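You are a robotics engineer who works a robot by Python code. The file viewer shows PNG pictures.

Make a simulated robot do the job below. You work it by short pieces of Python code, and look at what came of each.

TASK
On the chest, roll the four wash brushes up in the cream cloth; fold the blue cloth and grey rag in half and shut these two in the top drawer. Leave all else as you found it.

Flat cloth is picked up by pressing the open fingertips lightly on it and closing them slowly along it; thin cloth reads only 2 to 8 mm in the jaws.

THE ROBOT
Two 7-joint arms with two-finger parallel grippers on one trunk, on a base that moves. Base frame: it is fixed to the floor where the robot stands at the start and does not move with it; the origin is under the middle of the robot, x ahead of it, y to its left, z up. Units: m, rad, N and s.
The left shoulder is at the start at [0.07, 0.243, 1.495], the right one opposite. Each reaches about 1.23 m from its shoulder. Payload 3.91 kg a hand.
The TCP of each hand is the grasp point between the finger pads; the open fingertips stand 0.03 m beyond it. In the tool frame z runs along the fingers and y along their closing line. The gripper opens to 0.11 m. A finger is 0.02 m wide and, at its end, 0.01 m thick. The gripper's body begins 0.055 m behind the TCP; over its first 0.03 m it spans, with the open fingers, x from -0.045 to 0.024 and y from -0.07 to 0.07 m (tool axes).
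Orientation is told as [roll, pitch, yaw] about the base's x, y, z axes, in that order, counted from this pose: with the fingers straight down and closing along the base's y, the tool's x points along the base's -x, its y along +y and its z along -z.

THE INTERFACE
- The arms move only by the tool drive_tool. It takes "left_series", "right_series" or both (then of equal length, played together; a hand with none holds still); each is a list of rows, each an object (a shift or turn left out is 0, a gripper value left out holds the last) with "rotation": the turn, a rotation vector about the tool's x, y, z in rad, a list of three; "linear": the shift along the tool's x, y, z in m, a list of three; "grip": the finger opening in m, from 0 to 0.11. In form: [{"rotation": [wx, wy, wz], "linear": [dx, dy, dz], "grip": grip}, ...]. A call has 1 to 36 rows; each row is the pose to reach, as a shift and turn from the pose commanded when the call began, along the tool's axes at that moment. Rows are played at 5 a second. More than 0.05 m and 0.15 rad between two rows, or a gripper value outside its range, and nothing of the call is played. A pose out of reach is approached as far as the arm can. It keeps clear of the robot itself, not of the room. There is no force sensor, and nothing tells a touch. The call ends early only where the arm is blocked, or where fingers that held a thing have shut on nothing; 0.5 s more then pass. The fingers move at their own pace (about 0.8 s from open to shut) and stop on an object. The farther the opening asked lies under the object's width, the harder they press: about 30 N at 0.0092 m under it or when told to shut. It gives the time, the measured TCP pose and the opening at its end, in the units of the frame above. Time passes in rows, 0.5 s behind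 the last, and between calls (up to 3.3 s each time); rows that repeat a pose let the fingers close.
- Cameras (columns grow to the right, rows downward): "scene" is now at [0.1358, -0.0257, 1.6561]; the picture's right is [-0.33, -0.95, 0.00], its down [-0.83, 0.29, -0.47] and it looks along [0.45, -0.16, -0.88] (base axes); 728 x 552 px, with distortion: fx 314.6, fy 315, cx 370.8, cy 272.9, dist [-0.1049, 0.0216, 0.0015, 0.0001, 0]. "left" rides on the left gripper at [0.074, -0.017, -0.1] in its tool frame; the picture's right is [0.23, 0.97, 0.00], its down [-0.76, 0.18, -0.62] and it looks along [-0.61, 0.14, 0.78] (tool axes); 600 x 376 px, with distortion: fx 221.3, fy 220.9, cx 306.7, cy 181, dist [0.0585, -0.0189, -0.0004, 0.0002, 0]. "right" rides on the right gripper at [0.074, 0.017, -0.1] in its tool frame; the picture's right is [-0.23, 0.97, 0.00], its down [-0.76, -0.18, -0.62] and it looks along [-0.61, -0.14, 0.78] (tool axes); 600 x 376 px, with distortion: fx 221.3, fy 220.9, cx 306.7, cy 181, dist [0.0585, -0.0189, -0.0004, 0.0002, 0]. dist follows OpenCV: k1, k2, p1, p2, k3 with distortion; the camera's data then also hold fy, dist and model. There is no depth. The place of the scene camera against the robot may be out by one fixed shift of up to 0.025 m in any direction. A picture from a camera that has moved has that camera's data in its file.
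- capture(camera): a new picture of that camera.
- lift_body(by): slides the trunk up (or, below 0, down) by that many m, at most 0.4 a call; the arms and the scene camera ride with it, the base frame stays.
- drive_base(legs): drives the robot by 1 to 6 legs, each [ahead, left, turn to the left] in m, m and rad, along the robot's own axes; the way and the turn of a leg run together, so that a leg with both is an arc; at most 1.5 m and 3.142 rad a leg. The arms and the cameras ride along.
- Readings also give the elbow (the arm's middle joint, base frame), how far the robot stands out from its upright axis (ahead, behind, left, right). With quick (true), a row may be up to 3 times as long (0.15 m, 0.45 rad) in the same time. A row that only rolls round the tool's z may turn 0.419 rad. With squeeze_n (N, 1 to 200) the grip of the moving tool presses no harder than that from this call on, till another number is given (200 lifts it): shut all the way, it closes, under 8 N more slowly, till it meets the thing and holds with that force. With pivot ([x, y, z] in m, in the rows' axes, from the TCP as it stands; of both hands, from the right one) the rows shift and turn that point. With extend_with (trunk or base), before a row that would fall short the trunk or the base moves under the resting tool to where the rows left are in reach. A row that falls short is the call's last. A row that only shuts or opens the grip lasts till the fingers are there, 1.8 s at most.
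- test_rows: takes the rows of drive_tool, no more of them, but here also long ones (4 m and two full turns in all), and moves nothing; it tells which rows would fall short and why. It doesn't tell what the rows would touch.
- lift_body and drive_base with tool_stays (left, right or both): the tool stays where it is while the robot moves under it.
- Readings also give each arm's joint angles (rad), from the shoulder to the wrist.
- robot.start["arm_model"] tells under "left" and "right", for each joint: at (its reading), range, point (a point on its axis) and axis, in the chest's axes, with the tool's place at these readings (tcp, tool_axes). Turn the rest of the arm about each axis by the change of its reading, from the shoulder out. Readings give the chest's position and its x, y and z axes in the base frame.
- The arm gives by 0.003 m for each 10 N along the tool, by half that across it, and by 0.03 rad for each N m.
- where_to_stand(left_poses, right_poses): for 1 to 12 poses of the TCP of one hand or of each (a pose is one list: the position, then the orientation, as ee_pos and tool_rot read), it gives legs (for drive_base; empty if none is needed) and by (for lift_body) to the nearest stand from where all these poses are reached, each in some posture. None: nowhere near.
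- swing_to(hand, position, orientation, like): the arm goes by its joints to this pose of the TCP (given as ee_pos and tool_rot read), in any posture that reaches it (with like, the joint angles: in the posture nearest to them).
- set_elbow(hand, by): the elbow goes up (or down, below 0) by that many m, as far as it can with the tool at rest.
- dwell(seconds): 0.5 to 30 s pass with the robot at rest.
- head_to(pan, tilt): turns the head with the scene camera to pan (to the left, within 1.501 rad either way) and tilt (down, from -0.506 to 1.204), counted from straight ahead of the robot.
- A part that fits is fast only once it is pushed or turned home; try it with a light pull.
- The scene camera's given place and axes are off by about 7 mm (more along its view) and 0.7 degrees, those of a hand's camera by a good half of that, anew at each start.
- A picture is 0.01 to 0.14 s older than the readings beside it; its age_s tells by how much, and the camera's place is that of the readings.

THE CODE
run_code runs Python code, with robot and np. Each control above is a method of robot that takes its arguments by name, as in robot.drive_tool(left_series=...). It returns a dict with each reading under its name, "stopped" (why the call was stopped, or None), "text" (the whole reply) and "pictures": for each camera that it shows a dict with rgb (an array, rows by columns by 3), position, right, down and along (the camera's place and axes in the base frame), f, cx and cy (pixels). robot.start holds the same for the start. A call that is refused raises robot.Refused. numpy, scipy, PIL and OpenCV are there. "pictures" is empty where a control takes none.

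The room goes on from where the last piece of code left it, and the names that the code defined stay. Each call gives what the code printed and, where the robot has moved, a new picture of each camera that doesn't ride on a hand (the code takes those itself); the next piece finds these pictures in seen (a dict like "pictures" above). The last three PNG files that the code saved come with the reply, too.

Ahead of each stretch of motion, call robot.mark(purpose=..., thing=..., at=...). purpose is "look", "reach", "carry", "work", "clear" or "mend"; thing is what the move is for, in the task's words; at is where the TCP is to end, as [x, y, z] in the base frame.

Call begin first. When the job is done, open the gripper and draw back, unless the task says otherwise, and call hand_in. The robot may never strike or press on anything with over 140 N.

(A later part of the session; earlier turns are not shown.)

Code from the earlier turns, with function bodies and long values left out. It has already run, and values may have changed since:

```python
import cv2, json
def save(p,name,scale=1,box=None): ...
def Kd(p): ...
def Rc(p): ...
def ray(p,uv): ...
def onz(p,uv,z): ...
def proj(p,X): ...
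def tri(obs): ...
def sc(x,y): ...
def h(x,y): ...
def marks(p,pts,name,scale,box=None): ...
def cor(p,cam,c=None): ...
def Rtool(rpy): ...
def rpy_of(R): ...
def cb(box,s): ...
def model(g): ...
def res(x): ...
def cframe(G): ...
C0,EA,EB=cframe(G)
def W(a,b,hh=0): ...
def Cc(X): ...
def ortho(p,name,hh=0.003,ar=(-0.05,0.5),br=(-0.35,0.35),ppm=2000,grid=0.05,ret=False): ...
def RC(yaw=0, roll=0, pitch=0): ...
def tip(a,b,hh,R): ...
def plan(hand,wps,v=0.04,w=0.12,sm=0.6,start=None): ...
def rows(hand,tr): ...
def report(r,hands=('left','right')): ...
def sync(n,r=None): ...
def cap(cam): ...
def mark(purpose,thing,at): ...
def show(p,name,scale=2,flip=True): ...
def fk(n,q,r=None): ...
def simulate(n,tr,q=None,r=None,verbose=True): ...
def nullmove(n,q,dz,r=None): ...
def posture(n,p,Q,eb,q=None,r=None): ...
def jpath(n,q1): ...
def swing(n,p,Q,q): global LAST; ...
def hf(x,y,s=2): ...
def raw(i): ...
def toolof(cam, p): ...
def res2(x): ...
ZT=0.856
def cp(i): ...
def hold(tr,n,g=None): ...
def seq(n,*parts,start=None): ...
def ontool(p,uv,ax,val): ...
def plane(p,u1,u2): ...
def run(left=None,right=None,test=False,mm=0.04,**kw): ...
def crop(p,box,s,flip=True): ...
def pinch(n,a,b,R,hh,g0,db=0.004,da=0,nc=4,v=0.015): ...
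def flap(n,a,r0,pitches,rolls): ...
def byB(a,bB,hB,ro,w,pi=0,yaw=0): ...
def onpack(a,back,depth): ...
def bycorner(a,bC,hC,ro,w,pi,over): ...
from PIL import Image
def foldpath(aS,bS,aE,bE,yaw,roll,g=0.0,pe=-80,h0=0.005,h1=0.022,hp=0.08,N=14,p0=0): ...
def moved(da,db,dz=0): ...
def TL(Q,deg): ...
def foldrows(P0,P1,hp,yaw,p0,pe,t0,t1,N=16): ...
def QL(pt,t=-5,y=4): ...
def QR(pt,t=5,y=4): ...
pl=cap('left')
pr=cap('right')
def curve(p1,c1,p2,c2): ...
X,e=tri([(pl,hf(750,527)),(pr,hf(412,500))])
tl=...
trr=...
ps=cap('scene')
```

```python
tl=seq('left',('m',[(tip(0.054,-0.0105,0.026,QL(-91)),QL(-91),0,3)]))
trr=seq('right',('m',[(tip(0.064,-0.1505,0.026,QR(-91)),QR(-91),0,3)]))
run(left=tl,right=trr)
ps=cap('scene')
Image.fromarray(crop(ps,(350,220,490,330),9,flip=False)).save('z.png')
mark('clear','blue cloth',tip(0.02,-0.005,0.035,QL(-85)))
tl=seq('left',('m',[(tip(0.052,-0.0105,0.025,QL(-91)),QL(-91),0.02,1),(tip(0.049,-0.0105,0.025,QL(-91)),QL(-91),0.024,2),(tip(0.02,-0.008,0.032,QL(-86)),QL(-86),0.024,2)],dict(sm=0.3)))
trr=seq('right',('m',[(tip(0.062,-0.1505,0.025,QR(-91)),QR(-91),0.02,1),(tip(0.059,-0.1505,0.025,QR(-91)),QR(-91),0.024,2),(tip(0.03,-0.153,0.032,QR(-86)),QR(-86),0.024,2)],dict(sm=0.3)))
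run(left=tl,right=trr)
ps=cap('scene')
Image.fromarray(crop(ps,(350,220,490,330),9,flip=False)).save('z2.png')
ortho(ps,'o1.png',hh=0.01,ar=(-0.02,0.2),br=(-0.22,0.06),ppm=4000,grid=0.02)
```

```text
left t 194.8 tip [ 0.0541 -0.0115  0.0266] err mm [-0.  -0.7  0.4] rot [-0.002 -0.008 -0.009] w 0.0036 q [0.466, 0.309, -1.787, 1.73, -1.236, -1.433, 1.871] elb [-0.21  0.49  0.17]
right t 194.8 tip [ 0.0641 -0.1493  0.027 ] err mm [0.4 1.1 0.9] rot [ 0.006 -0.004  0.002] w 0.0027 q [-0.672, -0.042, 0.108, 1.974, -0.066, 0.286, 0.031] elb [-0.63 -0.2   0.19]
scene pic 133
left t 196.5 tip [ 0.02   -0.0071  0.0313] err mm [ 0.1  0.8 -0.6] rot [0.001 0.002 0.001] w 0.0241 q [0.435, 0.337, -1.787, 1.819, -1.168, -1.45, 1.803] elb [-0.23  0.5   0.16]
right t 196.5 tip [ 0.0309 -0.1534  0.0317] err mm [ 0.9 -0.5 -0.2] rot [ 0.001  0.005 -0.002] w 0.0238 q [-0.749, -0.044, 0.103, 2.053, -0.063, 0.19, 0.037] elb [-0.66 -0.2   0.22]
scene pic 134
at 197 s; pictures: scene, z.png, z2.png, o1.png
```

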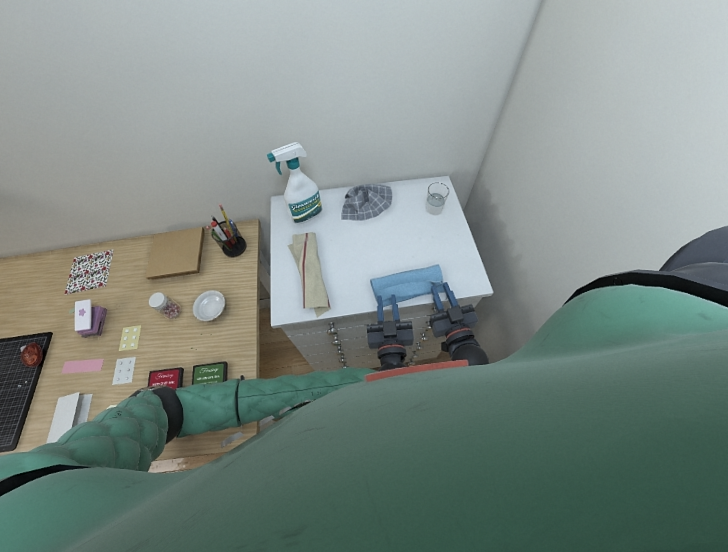

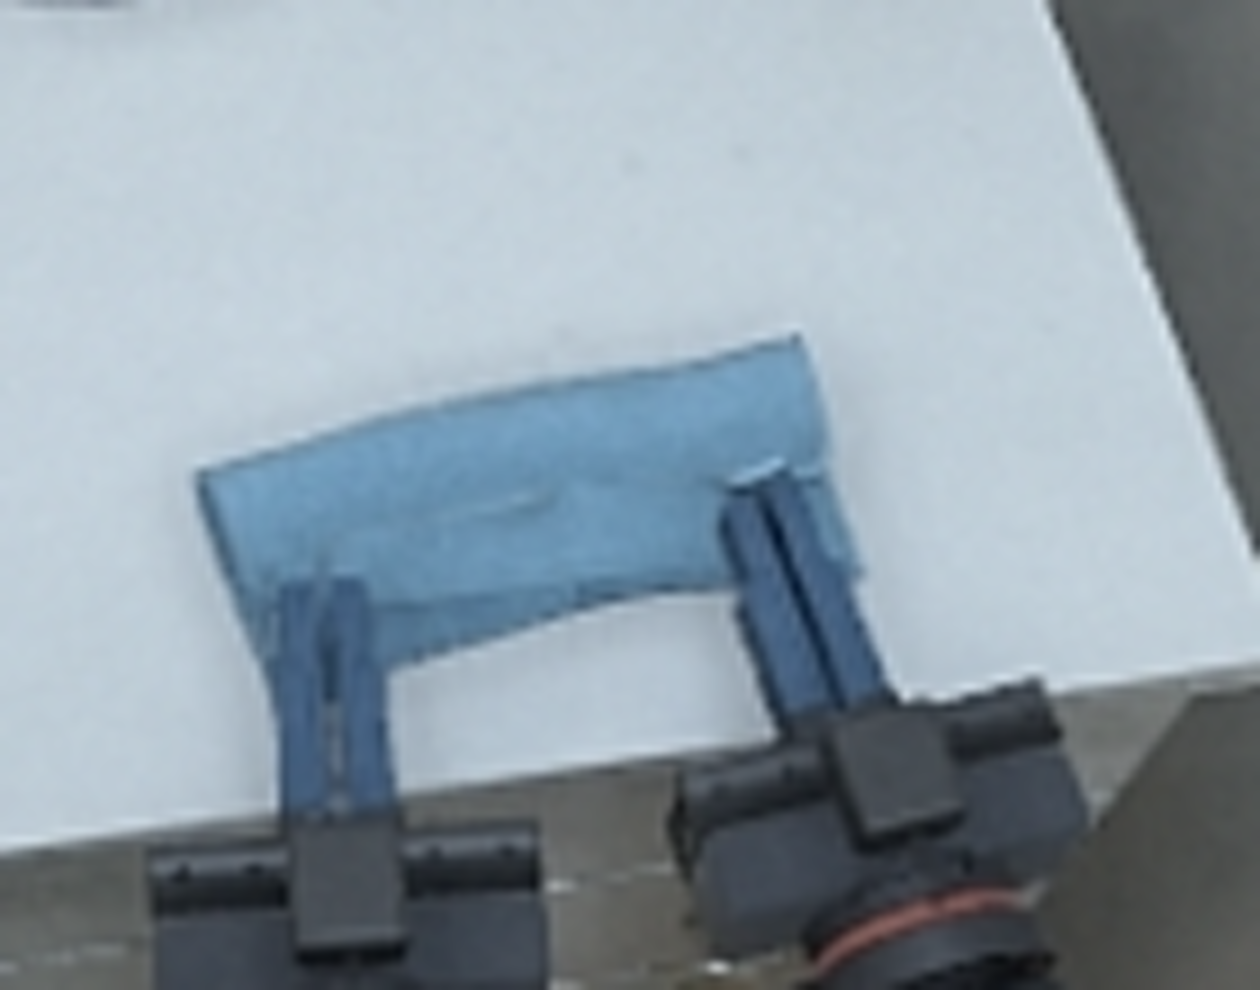

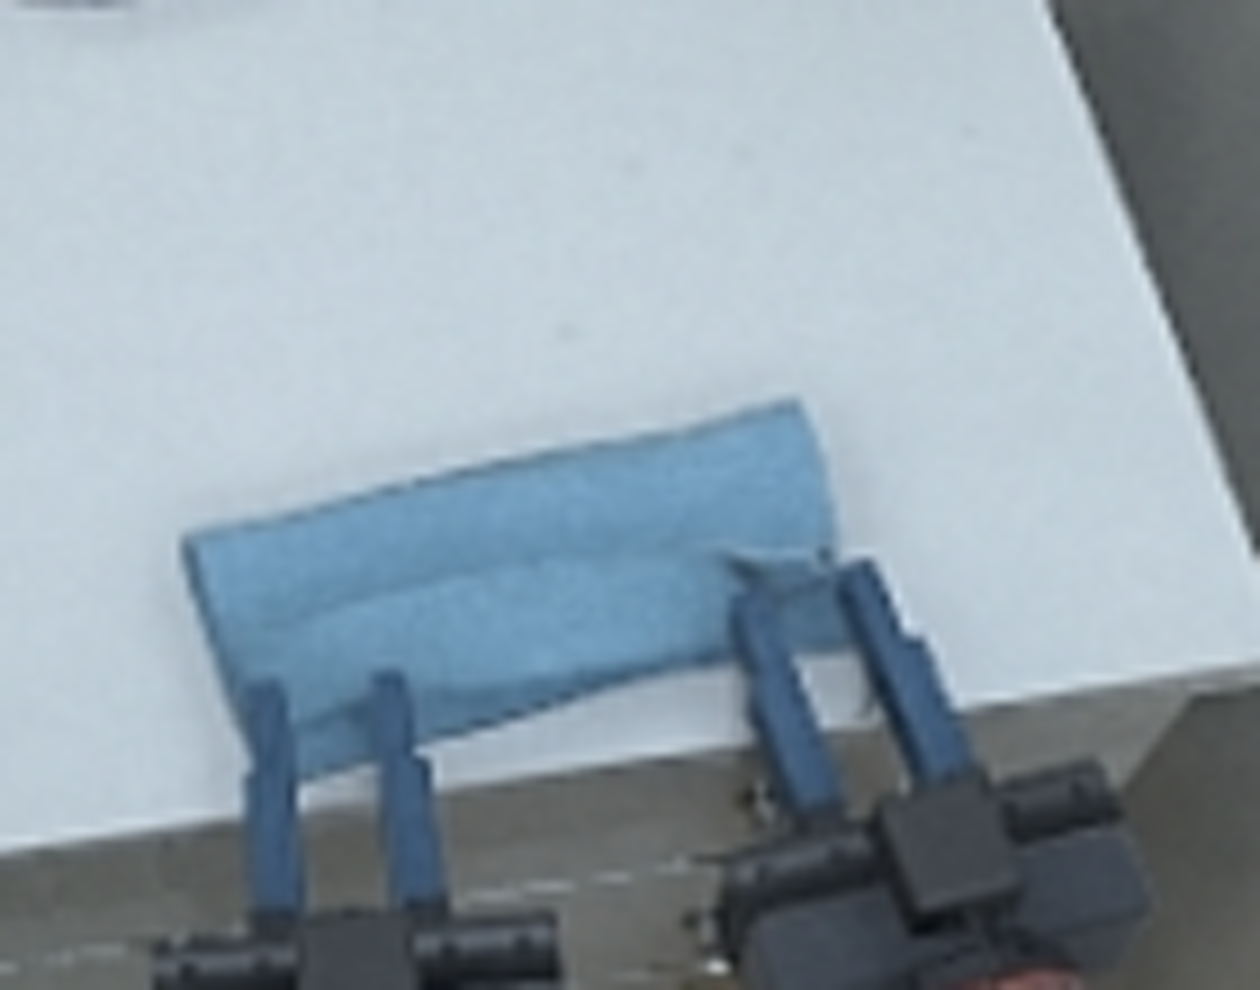

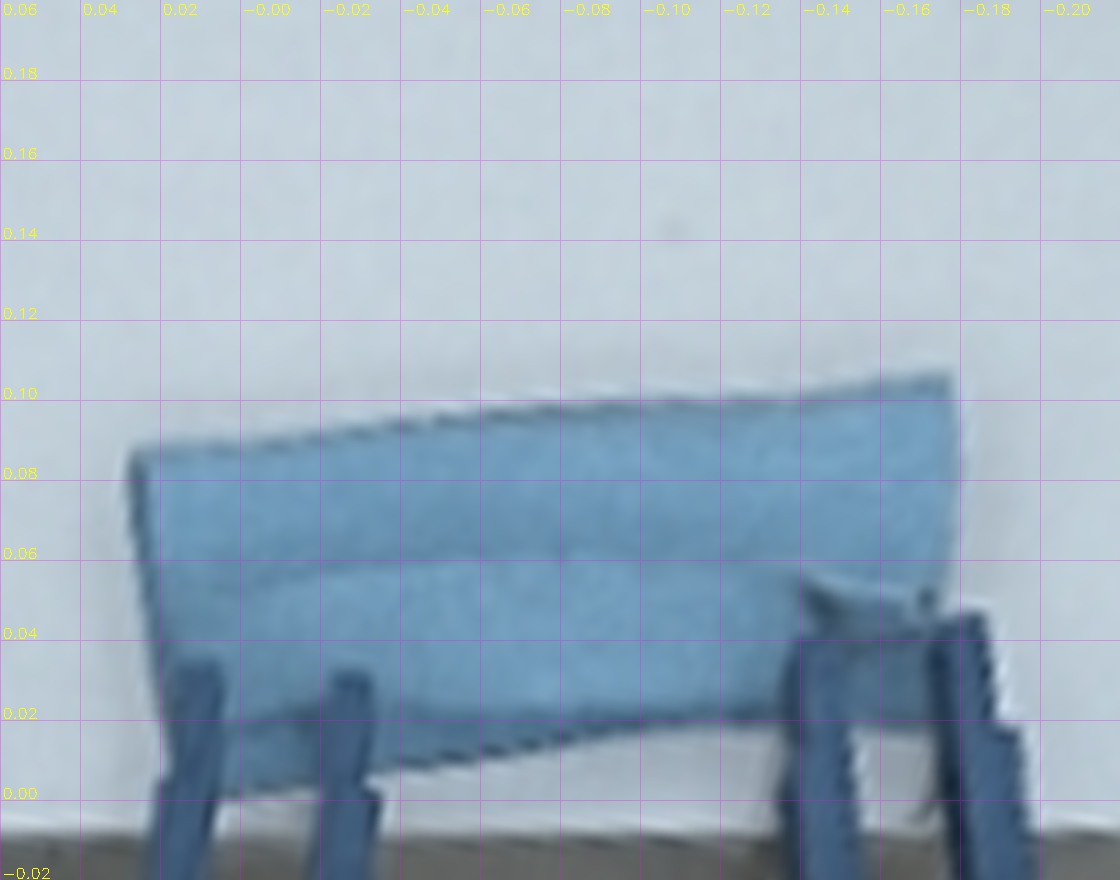

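```python
pl=cap('left');pr=cap('right')
a_=crop(pr,(150,160,450,320),4);b_=crop(pl,(200,170,600,350),3)
Image.fromarray((255*(a_/255.)**0.7).astype(np.uint8)).save('r1.png');Image.fromarray((255*(b_/255.)**0.7).astype(np.uint8)).save('l1.png')
```

```text
left pic 135
right pic 136
at 197 s; pictures: r1.png, l1.png
```

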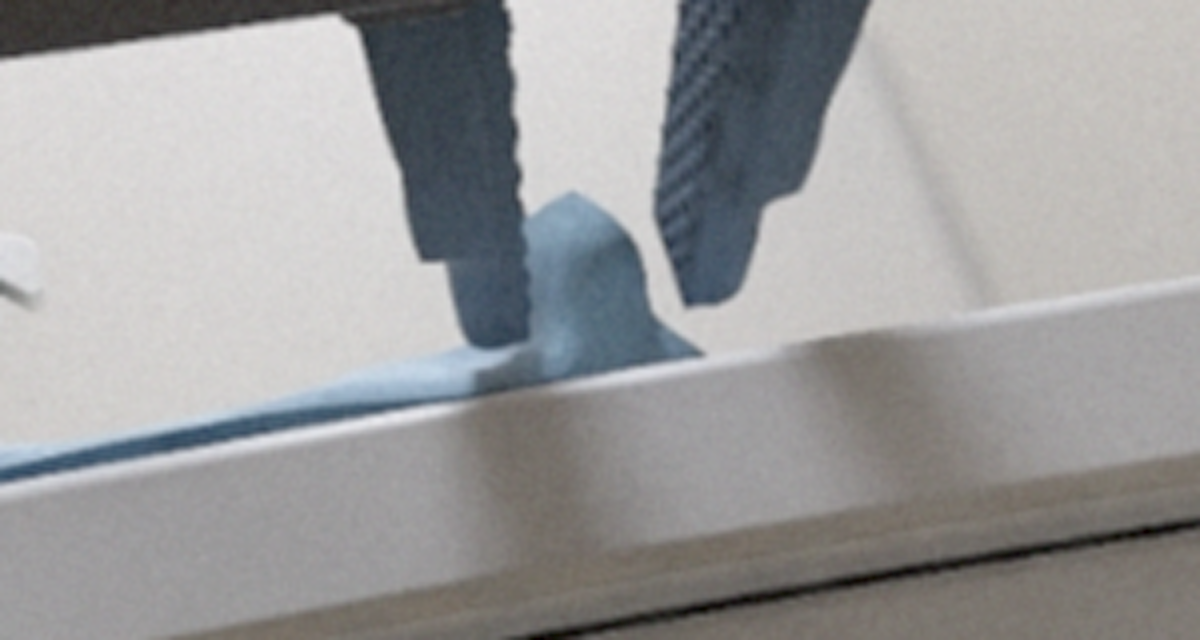

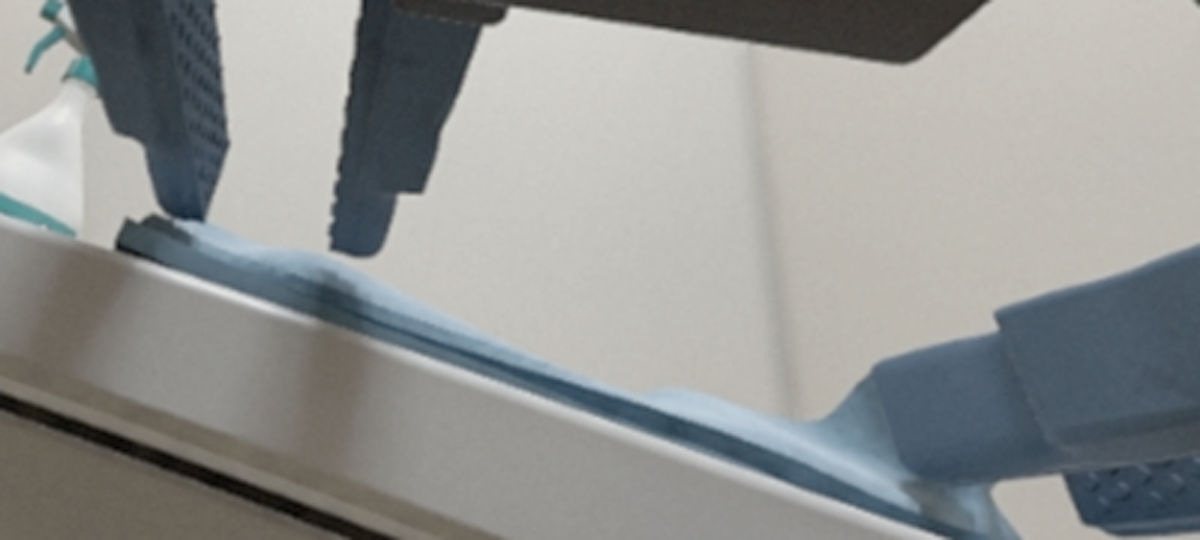

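```python
def atb(pp,uv,bb):
    o,v=ray(pp,uv);t=(bb-Cc(o)[1])/(v@EB);return Cc(o+t*v)
# draw reference lines (along b) at given (a,h) in both hand pictures
def overlay(pp,lines,box,s,name,gam=0.7):
    im=(255*(crop(pp,box,s)/255.)**gam).astype(np.uint8).copy();Hh,Ww=pp['rgb'].shape[:2]
    for pts,col in lines:
        uv=proj(pp,np.array([W(*q) for q in pts]))
        for u,v in uv:
            x_=((Ww-1-u)-box[0]+0.5)*s;y_=((Hh-1-v)-box[1]+0.5)*s
            cv2.circle(im,(int(x_),int(y_)),3,col,-1)
    Image.fromarray(im).save(name)
near=[(0.0,0.01),(0.004,-0.02),(0.008,-0.045),(0.013,-0.07),(0.018,-0.1),(0.02,-0.125),(0.017,-0.16)]
def lift(a,b,hh):
    o=ps['position'];X=W(a,b,0.01);v=X-o;return Cc(o+v*(ZT+hh-o[2])/v[2])
L_=[([lift(a,b,hh) for a,b in near],c) for hh,c in[(0.005,(255,0,0)),(0.012,(0,200,0)),(0.02,(255,255,0))]]
overlay(pr,L_,(0,200,400,330),4,'r1.png');overlay(pl,L_,(230,210,600,376),4,'l1.png')
```

```text
at 197 s; pictures: r1.png, l1.png
```

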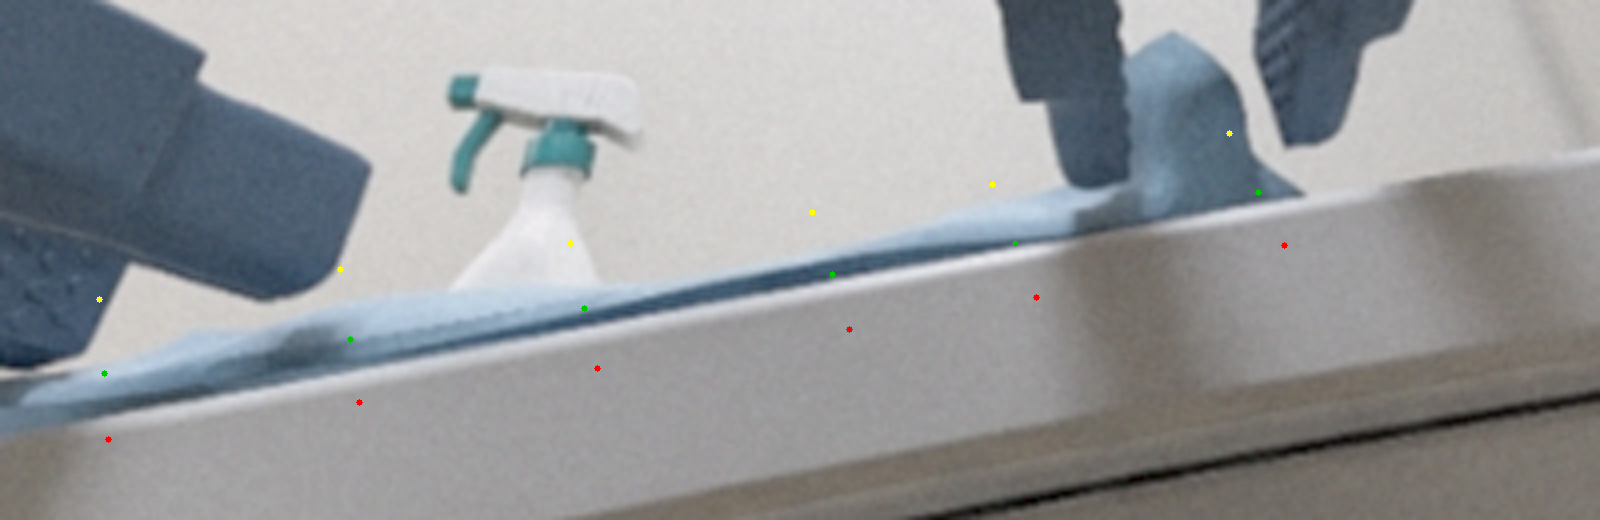

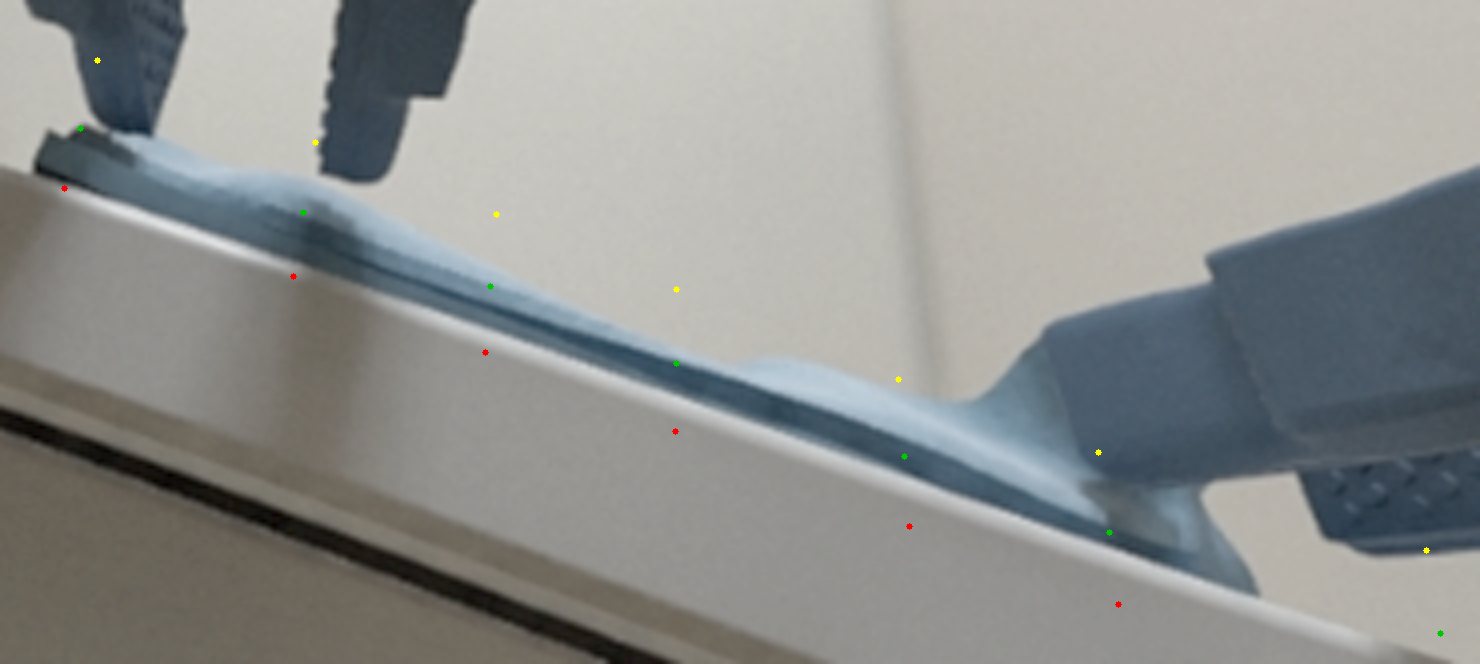

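```python
Qs=RC(yaw=4,pitch=14)
Qm=RC(yaw=4,pitch=-50)
tl=seq('left',('m',[(tip(0.02,-0.007,0.055,QL(-80)),QL(-80),0.03,1.5),(tip(0.045,-0.03,0.085,Qm),Qm,0.06),(tip(0.078,-0.074,0.045,Qs),Qs,0.09)],dict(w=0.14)))
QRs=RC(yaw=0,pitch=-58)
trr=seq('right',('m',[(tip(0.029,-0.155,0.06,QR(-80)),QR(-80),0.03,1.5),(tip(0.07,-0.25,0.085,QRs),QRs,0.03,5)]))
print(len(tl),len(trr))
run(left=tl,right=trr,test=True)
o=simulate('right',trr,verbose=False);print([x_[3].round(3) for x_ in o])
o=simulate('left',tl,verbose=False);print([x_[3].round(3) for x_ in o])
sw=[(tip(a_,-0.074,h_,Qs),Qs,0.09) for a_,h_ in[(0.078,0.011),(0.11,0.011),(0.08,0.02),(0.05,0.03),(0.02,0.015)]]
o2=simulate('left',sw,q=o[-1][0])
```

```text
15 8
left sim end q [ 0.45 -0.01 -1.09  1.62  0.63 -1.96  1.11] elbow [-0.158  0.323  0.162] min b 0.323 min h 0.156 max err 0.0001 margin [1.59 0.39 0.81 0.49 1.79 0.04 1.25]
right sim end q [-0.68  0.12  0.23  2.3   0.1  -0.64  0.16] elbow [-0.616 -0.291  0.199] min b -0.291 min h 0.199 max err 0.0001 margin [0.39 0.37 2.34 0.21 2.77 1.37 2.84]
15 rows: every row is in reach
[array([-0.187, -0.174,  0.08 ]), array([-0.182, -0.181,  0.106]), array([-0.171, -0.193,  0.126]), array([-0.159, -0.207,  0.146]), array([-0.146, -0.221,  0.165]), array([-0.132, -0.235,  0.183]), array([-0.12 , -0.246,  0.197]), array([-0.117, -0.25 ,  0.202])]
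[array([-0.197,  0.011,  0.076]), array([-0.19 ,  0.007,  0.107]), array([-0.176, -0.003,  0.142]), array([-0.158, -0.013,  0.175]), array([-0.138, -0.023,  0.207]), array([-0.114, -0.032,  0.231]), array([-0.088, -0.037,  0.246]), array([-0.06 , -0.043,  0.257]), array([-0.03 , -0.048,  0.265]), array([ 0.001, -0.053,  0.271]), array([ 0.033, -0.058,  0.273]), array([ 0.066, -0.064,  0.271]), array([ 0.098, -0.069,  0.267]), array([ 0.124, -0.073,  0.261]), array([ 0.131, -0.074,  0.259])]
left sim end q [ 0.38  0.03 -1.13  1.69  0.59 -1.94  1.15] elbow [-0.199  0.337  0.142] min b 0.317 min h 0.142 max err 0.0 margin [1.53 0.37 1.43 0.83 2.24 0.06 1.85]
at 197 s; pictures: scene
```

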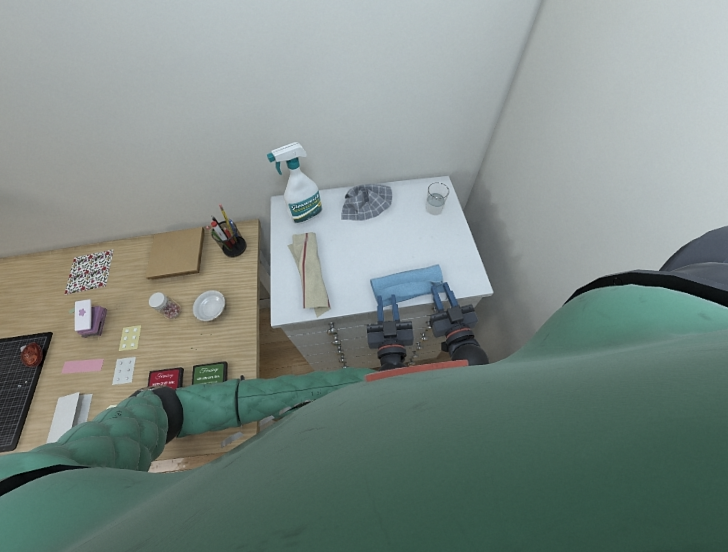

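```python
Qs=RC(yaw=4,pitch=2)
tl=seq('left',('m',[(tip(0.02,-0.007,0.055,QL(-80)),QL(-80),0.03,1.5),(tip(0.04,-0.03,0.075,Qm),Qm,0.06),(tip(0.078,-0.074,0.045,Qs),Qs,0.09)],dict(w=0.14)))
trr=seq('right',('m',[(tip(0.029,-0.155,0.06,QR(-80)),QR(-80),0.03,1.5),(tip(0.08,-0.235,0.085,QRs),QRs,0.03,5)]))
mark('reach','blue cloth',tip(0.078,-0.074,0.012,Qs))
run(left=tl,right=trr)
pl=cap('left');pr=cap('right');show(pl,'l1.png');show(pr,'r1.png')
ps=cap('scene')
ortho(pl,'o1.png',hh=0.014,ar=(-0.02,0.2),br=(-0.22,0.06),ppm=4000,grid=0.02)
```

```text
left t 199.8 tip [ 0.078  -0.0739  0.0448] err mm [-0.1  0.1 -0.2] rot [-0.001 -0.004 -0.   ] w 0.0898 q [0.447, 0.042, -1.168, 1.742, 0.471, -1.873, 1.159] elb [-0.16  0.35  0.16]
right t 199.8 tip [ 0.0801 -0.2355  0.0847] err mm [ 0.  -0.5 -0.3] rot [0.001 0.001 0.001] w 0.0299 q [-0.665, 0.096, 0.209, 2.311, 0.077, -0.656, 0.15] elb [-0.61 -0.27  0.19]
left pic 137
right pic 138
scene pic 139
at 200 s; pictures: scene, l1.png, r1.png, o1.png
```

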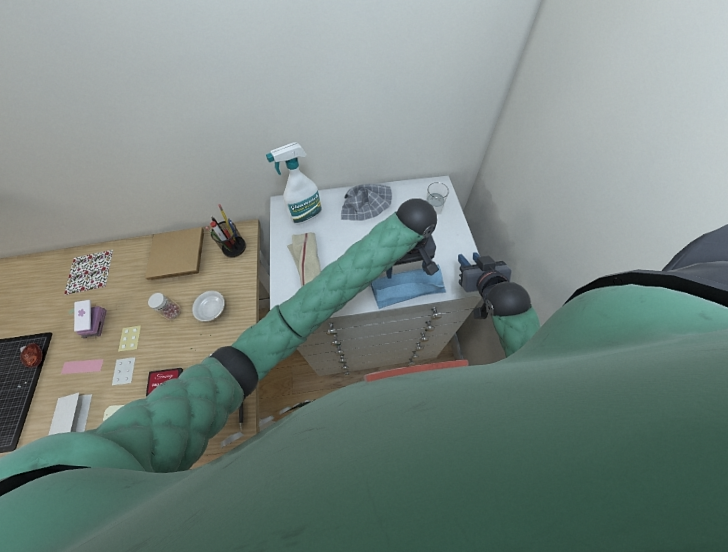

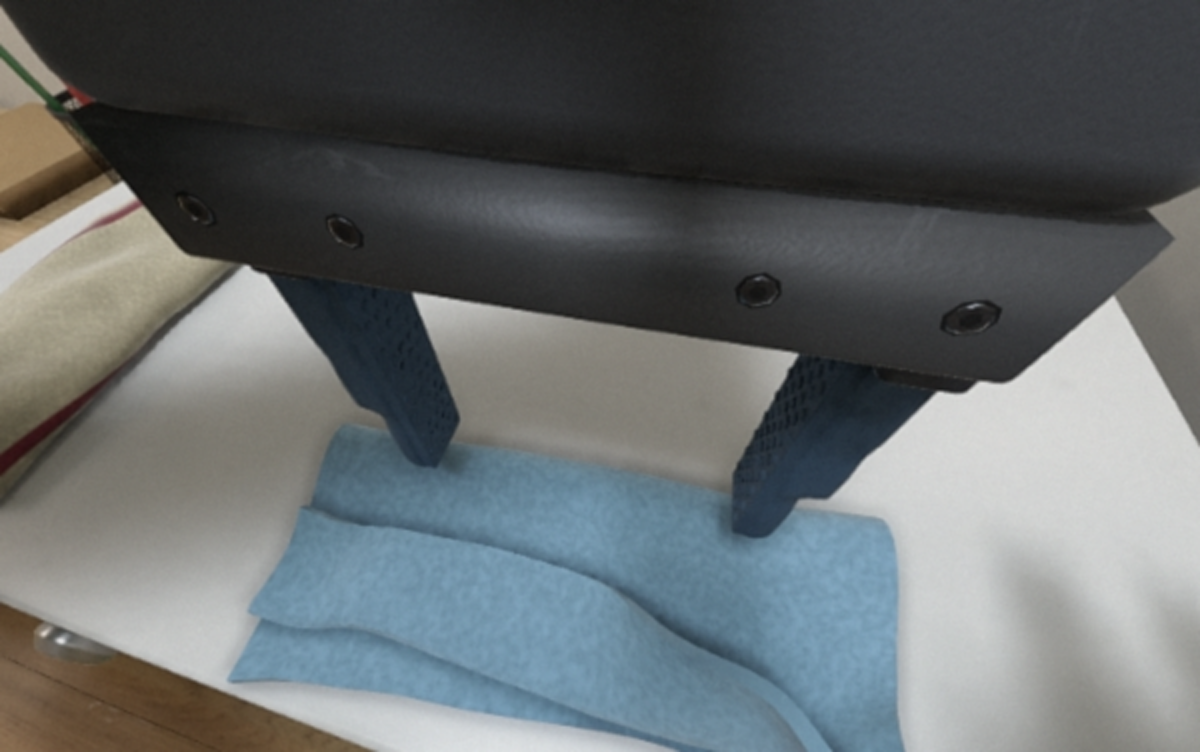

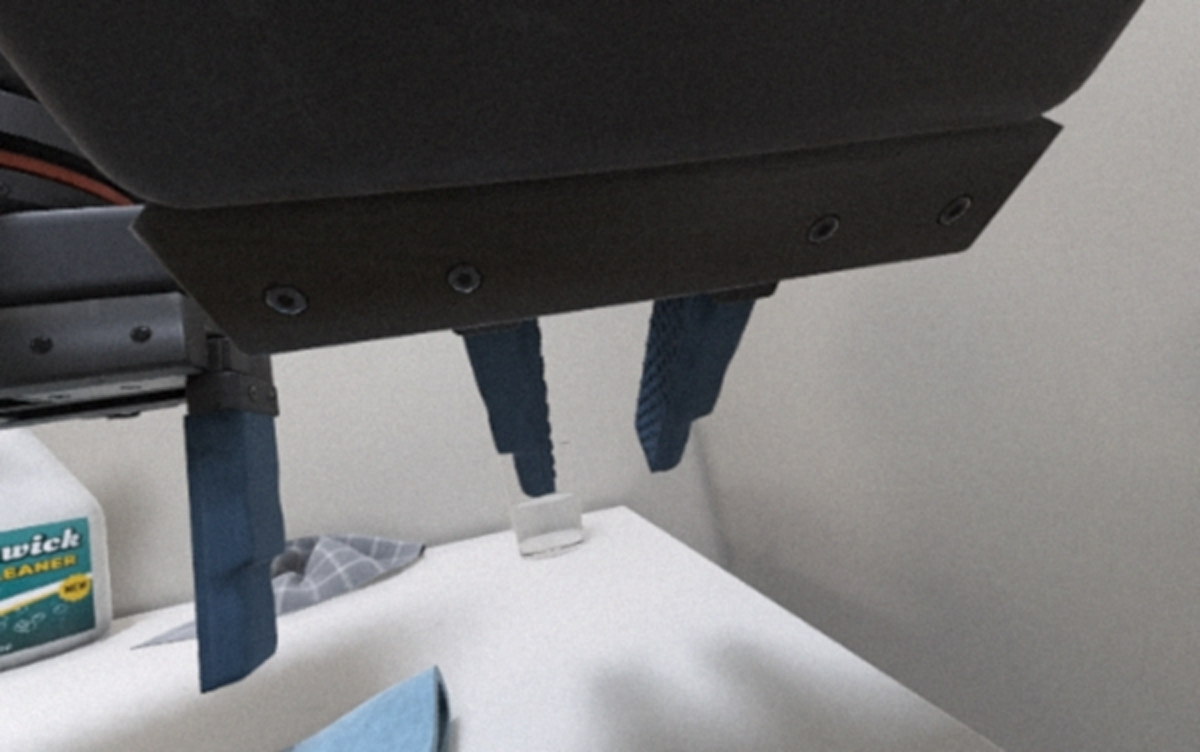

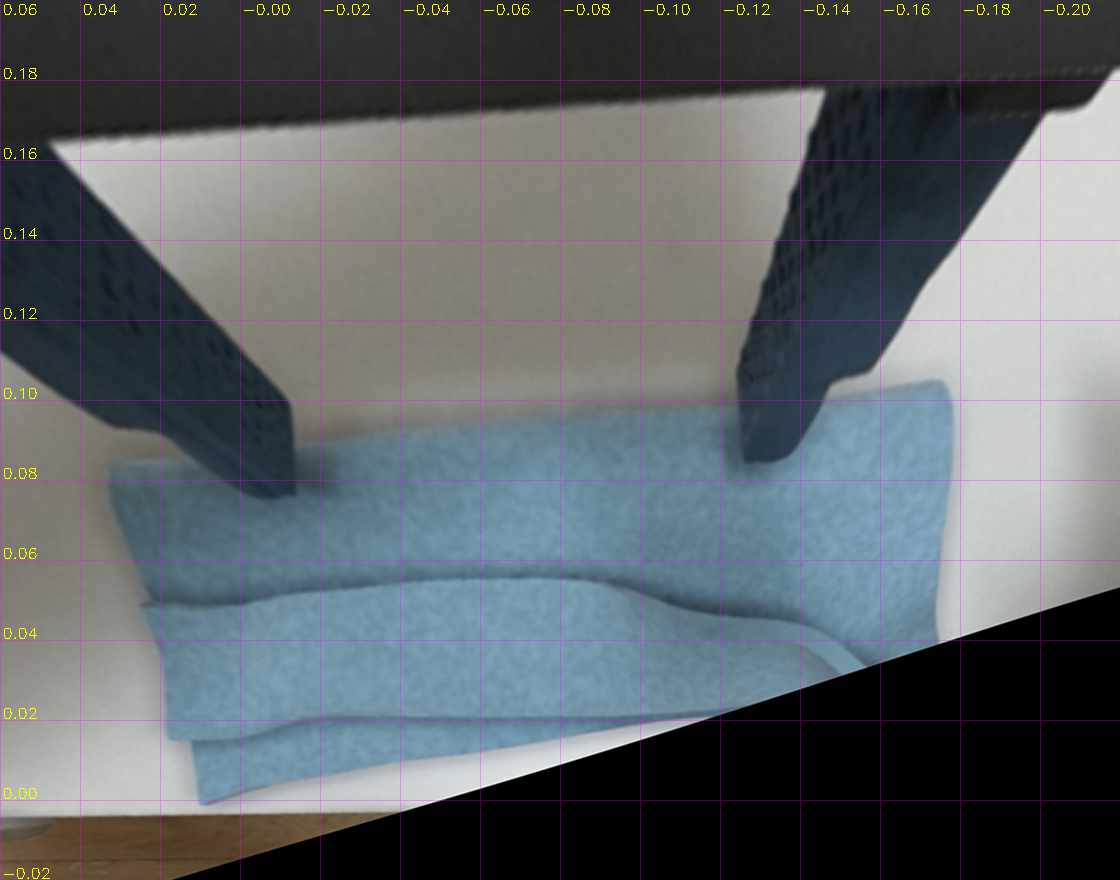

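```python
Qs=RC(yaw=3,pitch=2)
mark('work','blue cloth',tip(0.03,-0.076,0.02,Qs))
T_=lambda a_,h_,b_=-0.074:(tip(a_,b_,h_,Qs),Qs,0.09)
tl=[T_(0.076,0.03),T_(0.076,0.017),T_(0.076,0.011),T_(0.080,0.0105),T_(0.090,0.0105),T_(0.101,0.0105),T_(0.107,0.0105),T_(0.108,0.0148)]
run(left=tl)
pl=cap('left');show(pl,'l1.png')
ortho(pl,'o1.png',hh=0.014,ar=(-0.02,0.2),br=(-0.22,0.06),ppm=4000,grid=0.02)
```

```text
left t 201.8 tip [ 0.1076 -0.0734  0.0138] err mm [-0.4  0.7 -1. ] rot [ 0.002 -0.004  0.002] w 0.0898 q [0.464, 0.03, -1.161, 1.642, 0.471, -1.803, 1.098] elb [-0.16  0.35  0.16]
left pic 140
at 202 s; pictures: scene, l1.png, o1.png
```

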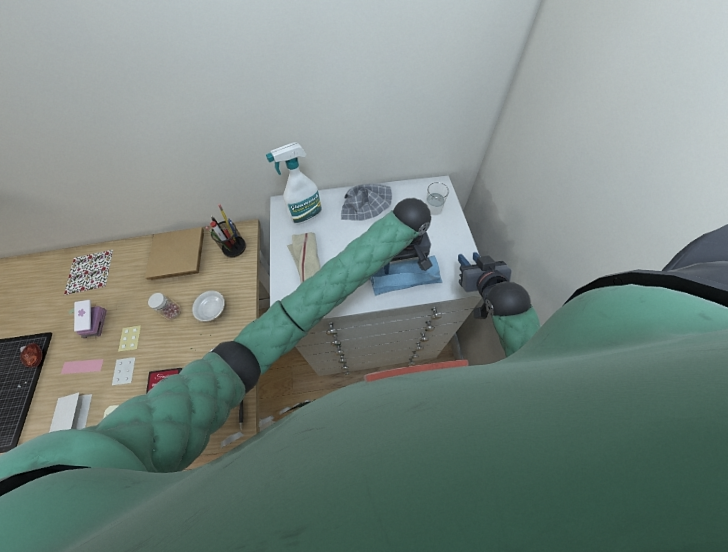

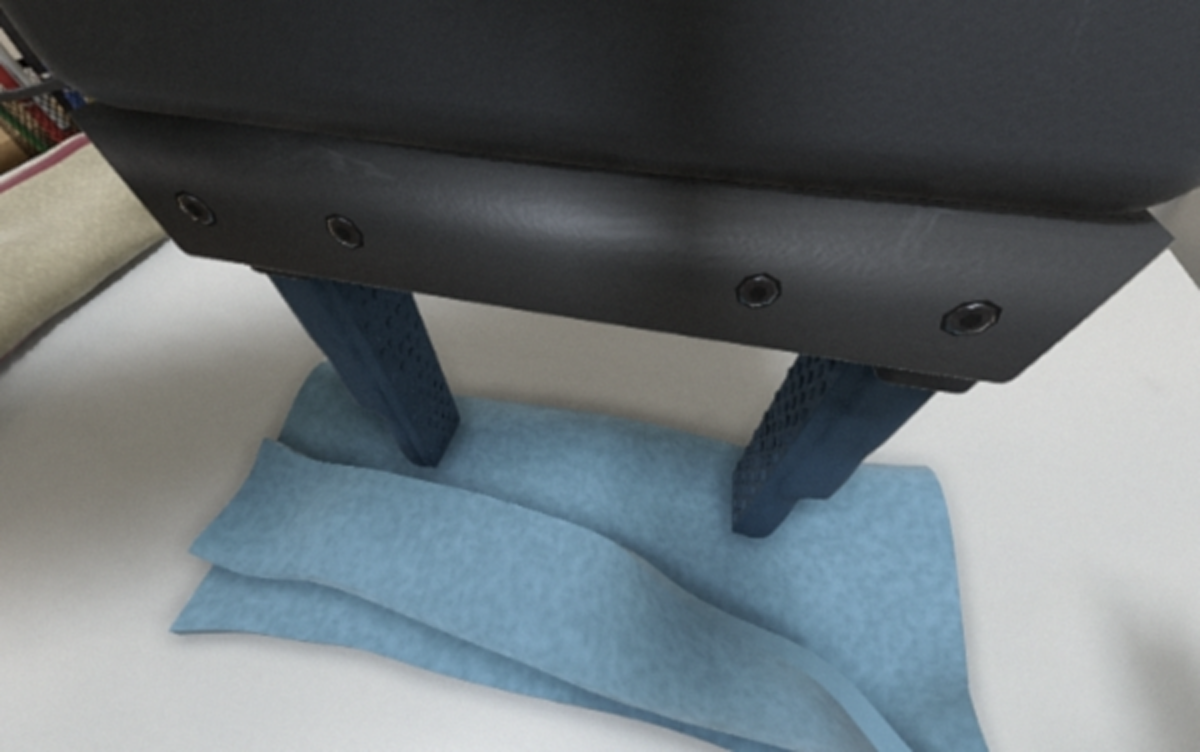

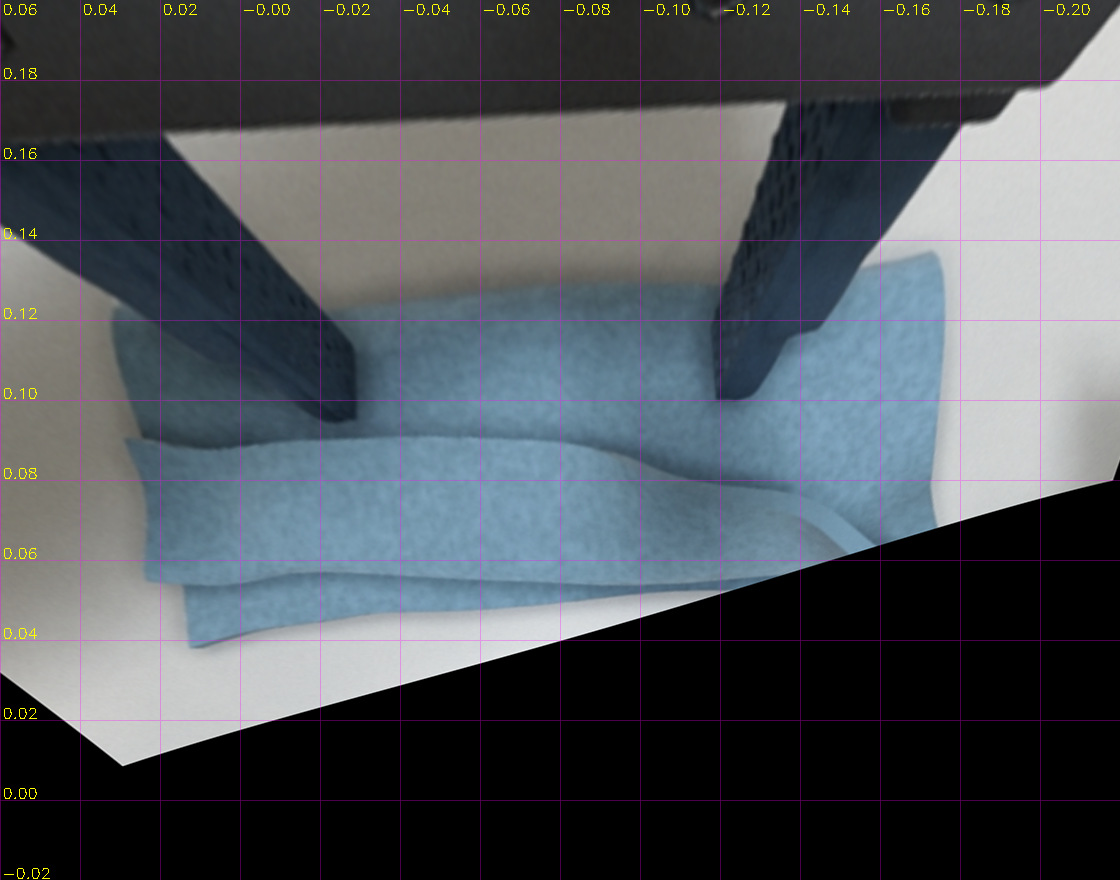

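```python
tl=[T_(0.102,0.0148),T_(0.098,0.016),T_(0.092,0.0195),T_(0.082,0.025),T_(0.068,0.028),T_(0.052,0.026),T_(0.036,0.023),T_(0.026,0.03),T_(0.026,0.045)]
run(left=tl)
pl=cap('left');show(pl,'l1.png')
ps=cap('scene')
ortho(pl,'o1.png',hh=0.012,ar=(-0.02,0.2),br=(-0.22,0.06),ppm=4000,grid=0.02)
```

```text
left t 204.0 tip [ 0.0259 -0.0743  0.0439] err mm [-0.3 -0.2 -1.1] rot [-0.    -0.004  0.002] w 0.0898 q [0.394, 0.066, -1.204, 1.827, 0.438, -1.899, 1.189] elb [-0.19  0.36  0.14]
left pic 141
scene pic 142
at 204 s; pictures: scene, l1.png, o1.png
```

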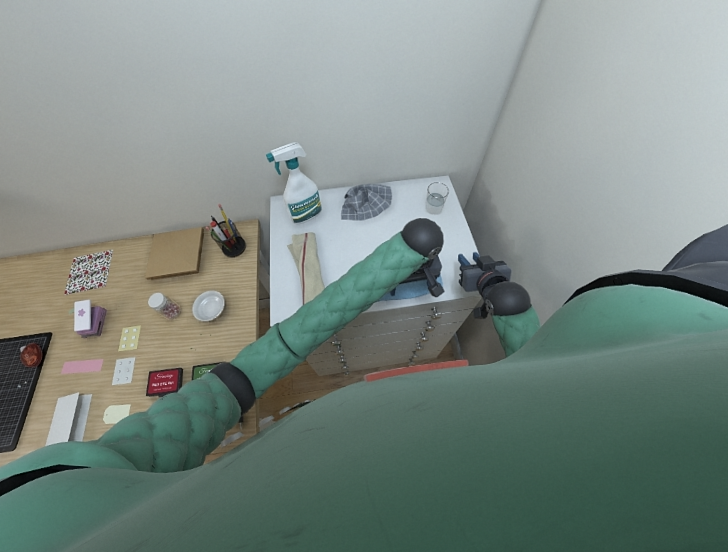

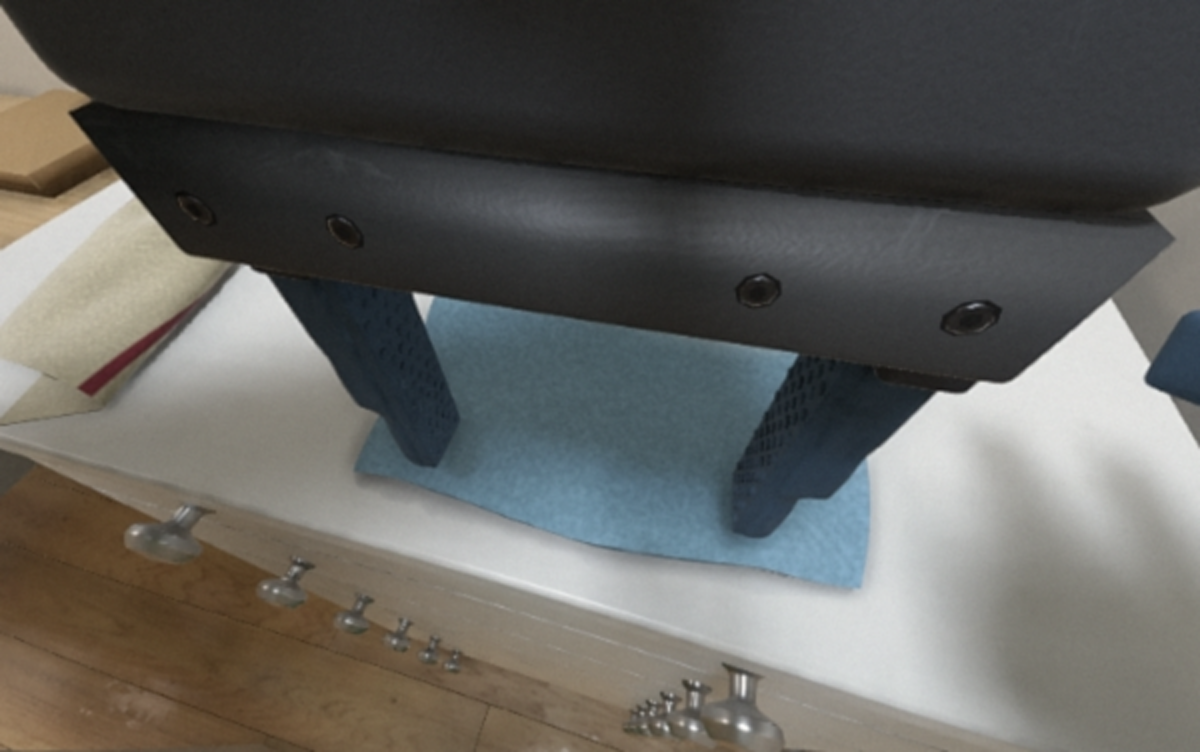

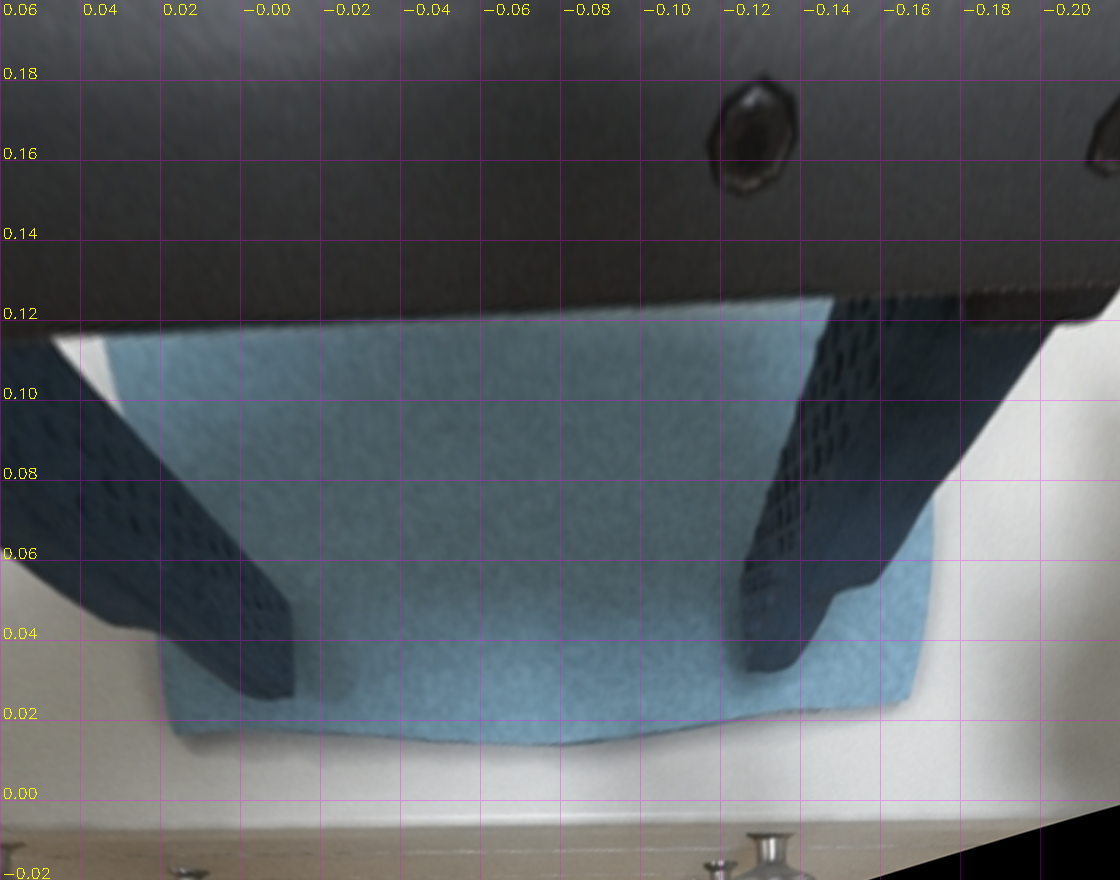

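```python
QLh=RC(yaw=-5,pitch=-8);QRh=RC(yaw=0,pitch=-28)
Ql1=RC(yaw=0,pitch=-5);Qr1=RC(yaw=0,pitch=-45)
tl=seq('left',('m',[(tip(0.12,0.03,0.075,Ql1),Ql1,0.05),(tip(0.32,0.062,0.065,QLh),QLh,0.034)],dict(v=0.04)))
trr=seq('right',('m',[(tip(0.11,-0.21,0.09,RC(pitch=-55)),RC(pitch=-55),0.034,2),(tip(0.23,-0.13,0.09,Qr1),Qr1,0.034),(tip(0.405,-0.085,0.08,QRh),QRh,0.034)],dict(v=0.04)))
print(len(tl),len(trr))
run(left=tl,right=trr,test=True)
N=max(len(tl),len(trr))
for i in range(N):
    x_=tl[min(i,len(tl)-1)];y_=trr[min(i,len(trr)-1)]
    print(Cc(x_[0]-0.08*x_[1][:,2]).round(3),Cc(y_[0]-0.08*y_[1][:,2]).round(3))
```

```text
10 12
left sim end q [ 0.7   0.13 -1.06  1.46  0.57 -1.62  0.74] elbow [-0.061  0.418  0.24 ] min b 0.38 min h 0.153 max err 0.0001 margin [1.58 0.51 1.39 0.66 2.3  0.13 1.86]
right sim end q [ 0.22  0.03  0.04  1.74 -0.05 -1.48  0.13] elbow [-0.17  -0.151  0.119] min b -0.266 min h 0.097 max err 0.0001 margin [0.54 0.43 2.38 0.21 2.8  0.53 2.86]
12 rows: every row is in reach
[ 0.052 -0.046  0.163] [ 0.003 -0.223  0.148]
[ 0.073 -0.018  0.171] [ 0.021 -0.21   0.152]
[0.096 0.009 0.179] [ 0.05  -0.192  0.157]
[0.123 0.029 0.183] [ 0.083 -0.171  0.16 ]
[0.158 0.038 0.182] [ 0.117 -0.151  0.164]
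[0.195 0.044 0.18 ] [ 0.153 -0.133  0.167]
[0.231 0.05  0.178] [ 0.191 -0.121  0.17 ]
[0.268 0.056 0.176] [ 0.232 -0.112  0.172]
[0.296 0.061 0.174] [ 0.272 -0.103  0.174]
[0.305 0.062 0.174] [ 0.312 -0.094  0.176]
[0.305 0.062 0.174] [ 0.344 -0.087  0.177]
[0.305 0.062 0.174] [ 0.353 -0.085  0.177]
at 204 s; pictures: scene
```

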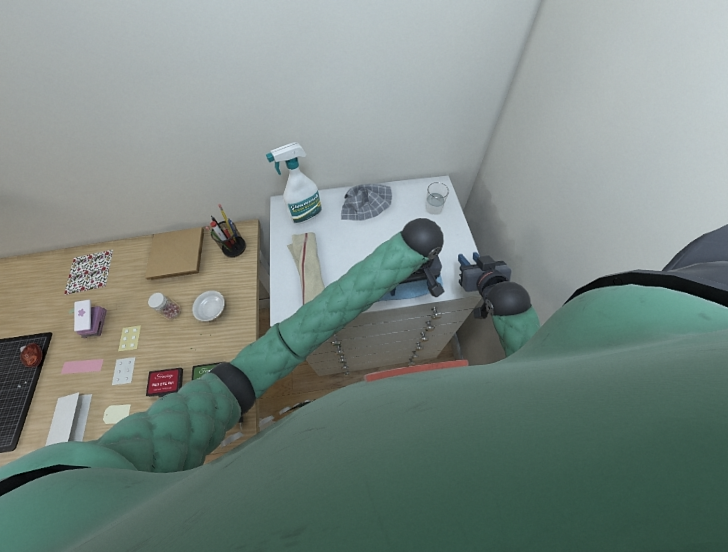

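```python
mark('reach','grey rag',tip(0.325,0.064,0.005,QLh))
run(left=tl,right=trr)
pl=cap('left');pr=cap('right');show(pl,'l1.png');show(pr,'r1.png')
ps=cap('scene')
```

```text
left t 206.9 tip [0.3197 0.0617 0.0654] err mm [-0.4 -0.3  0.4] rot [-0.    -0.001  0.003] w 0.0337 q [0.702, 0.138, -1.068, 1.497, 0.56, -1.637, 0.77] elb [-0.06  0.42  0.24]
right t 206.9 tip [ 0.4048 -0.0861  0.0799] err mm [-0.4 -0.9 -0.1] rot [-0.002 -0.001 -0.002] w 0.0338 q [0.201, 0.033, 0.042, 1.778, -0.044, -1.485, 0.134] elb [-0.18 -0.15  0.12]
left pic 143
right pic 144
scene pic 145
at 207 s; pictures: scene, l1.png, r1.png
```

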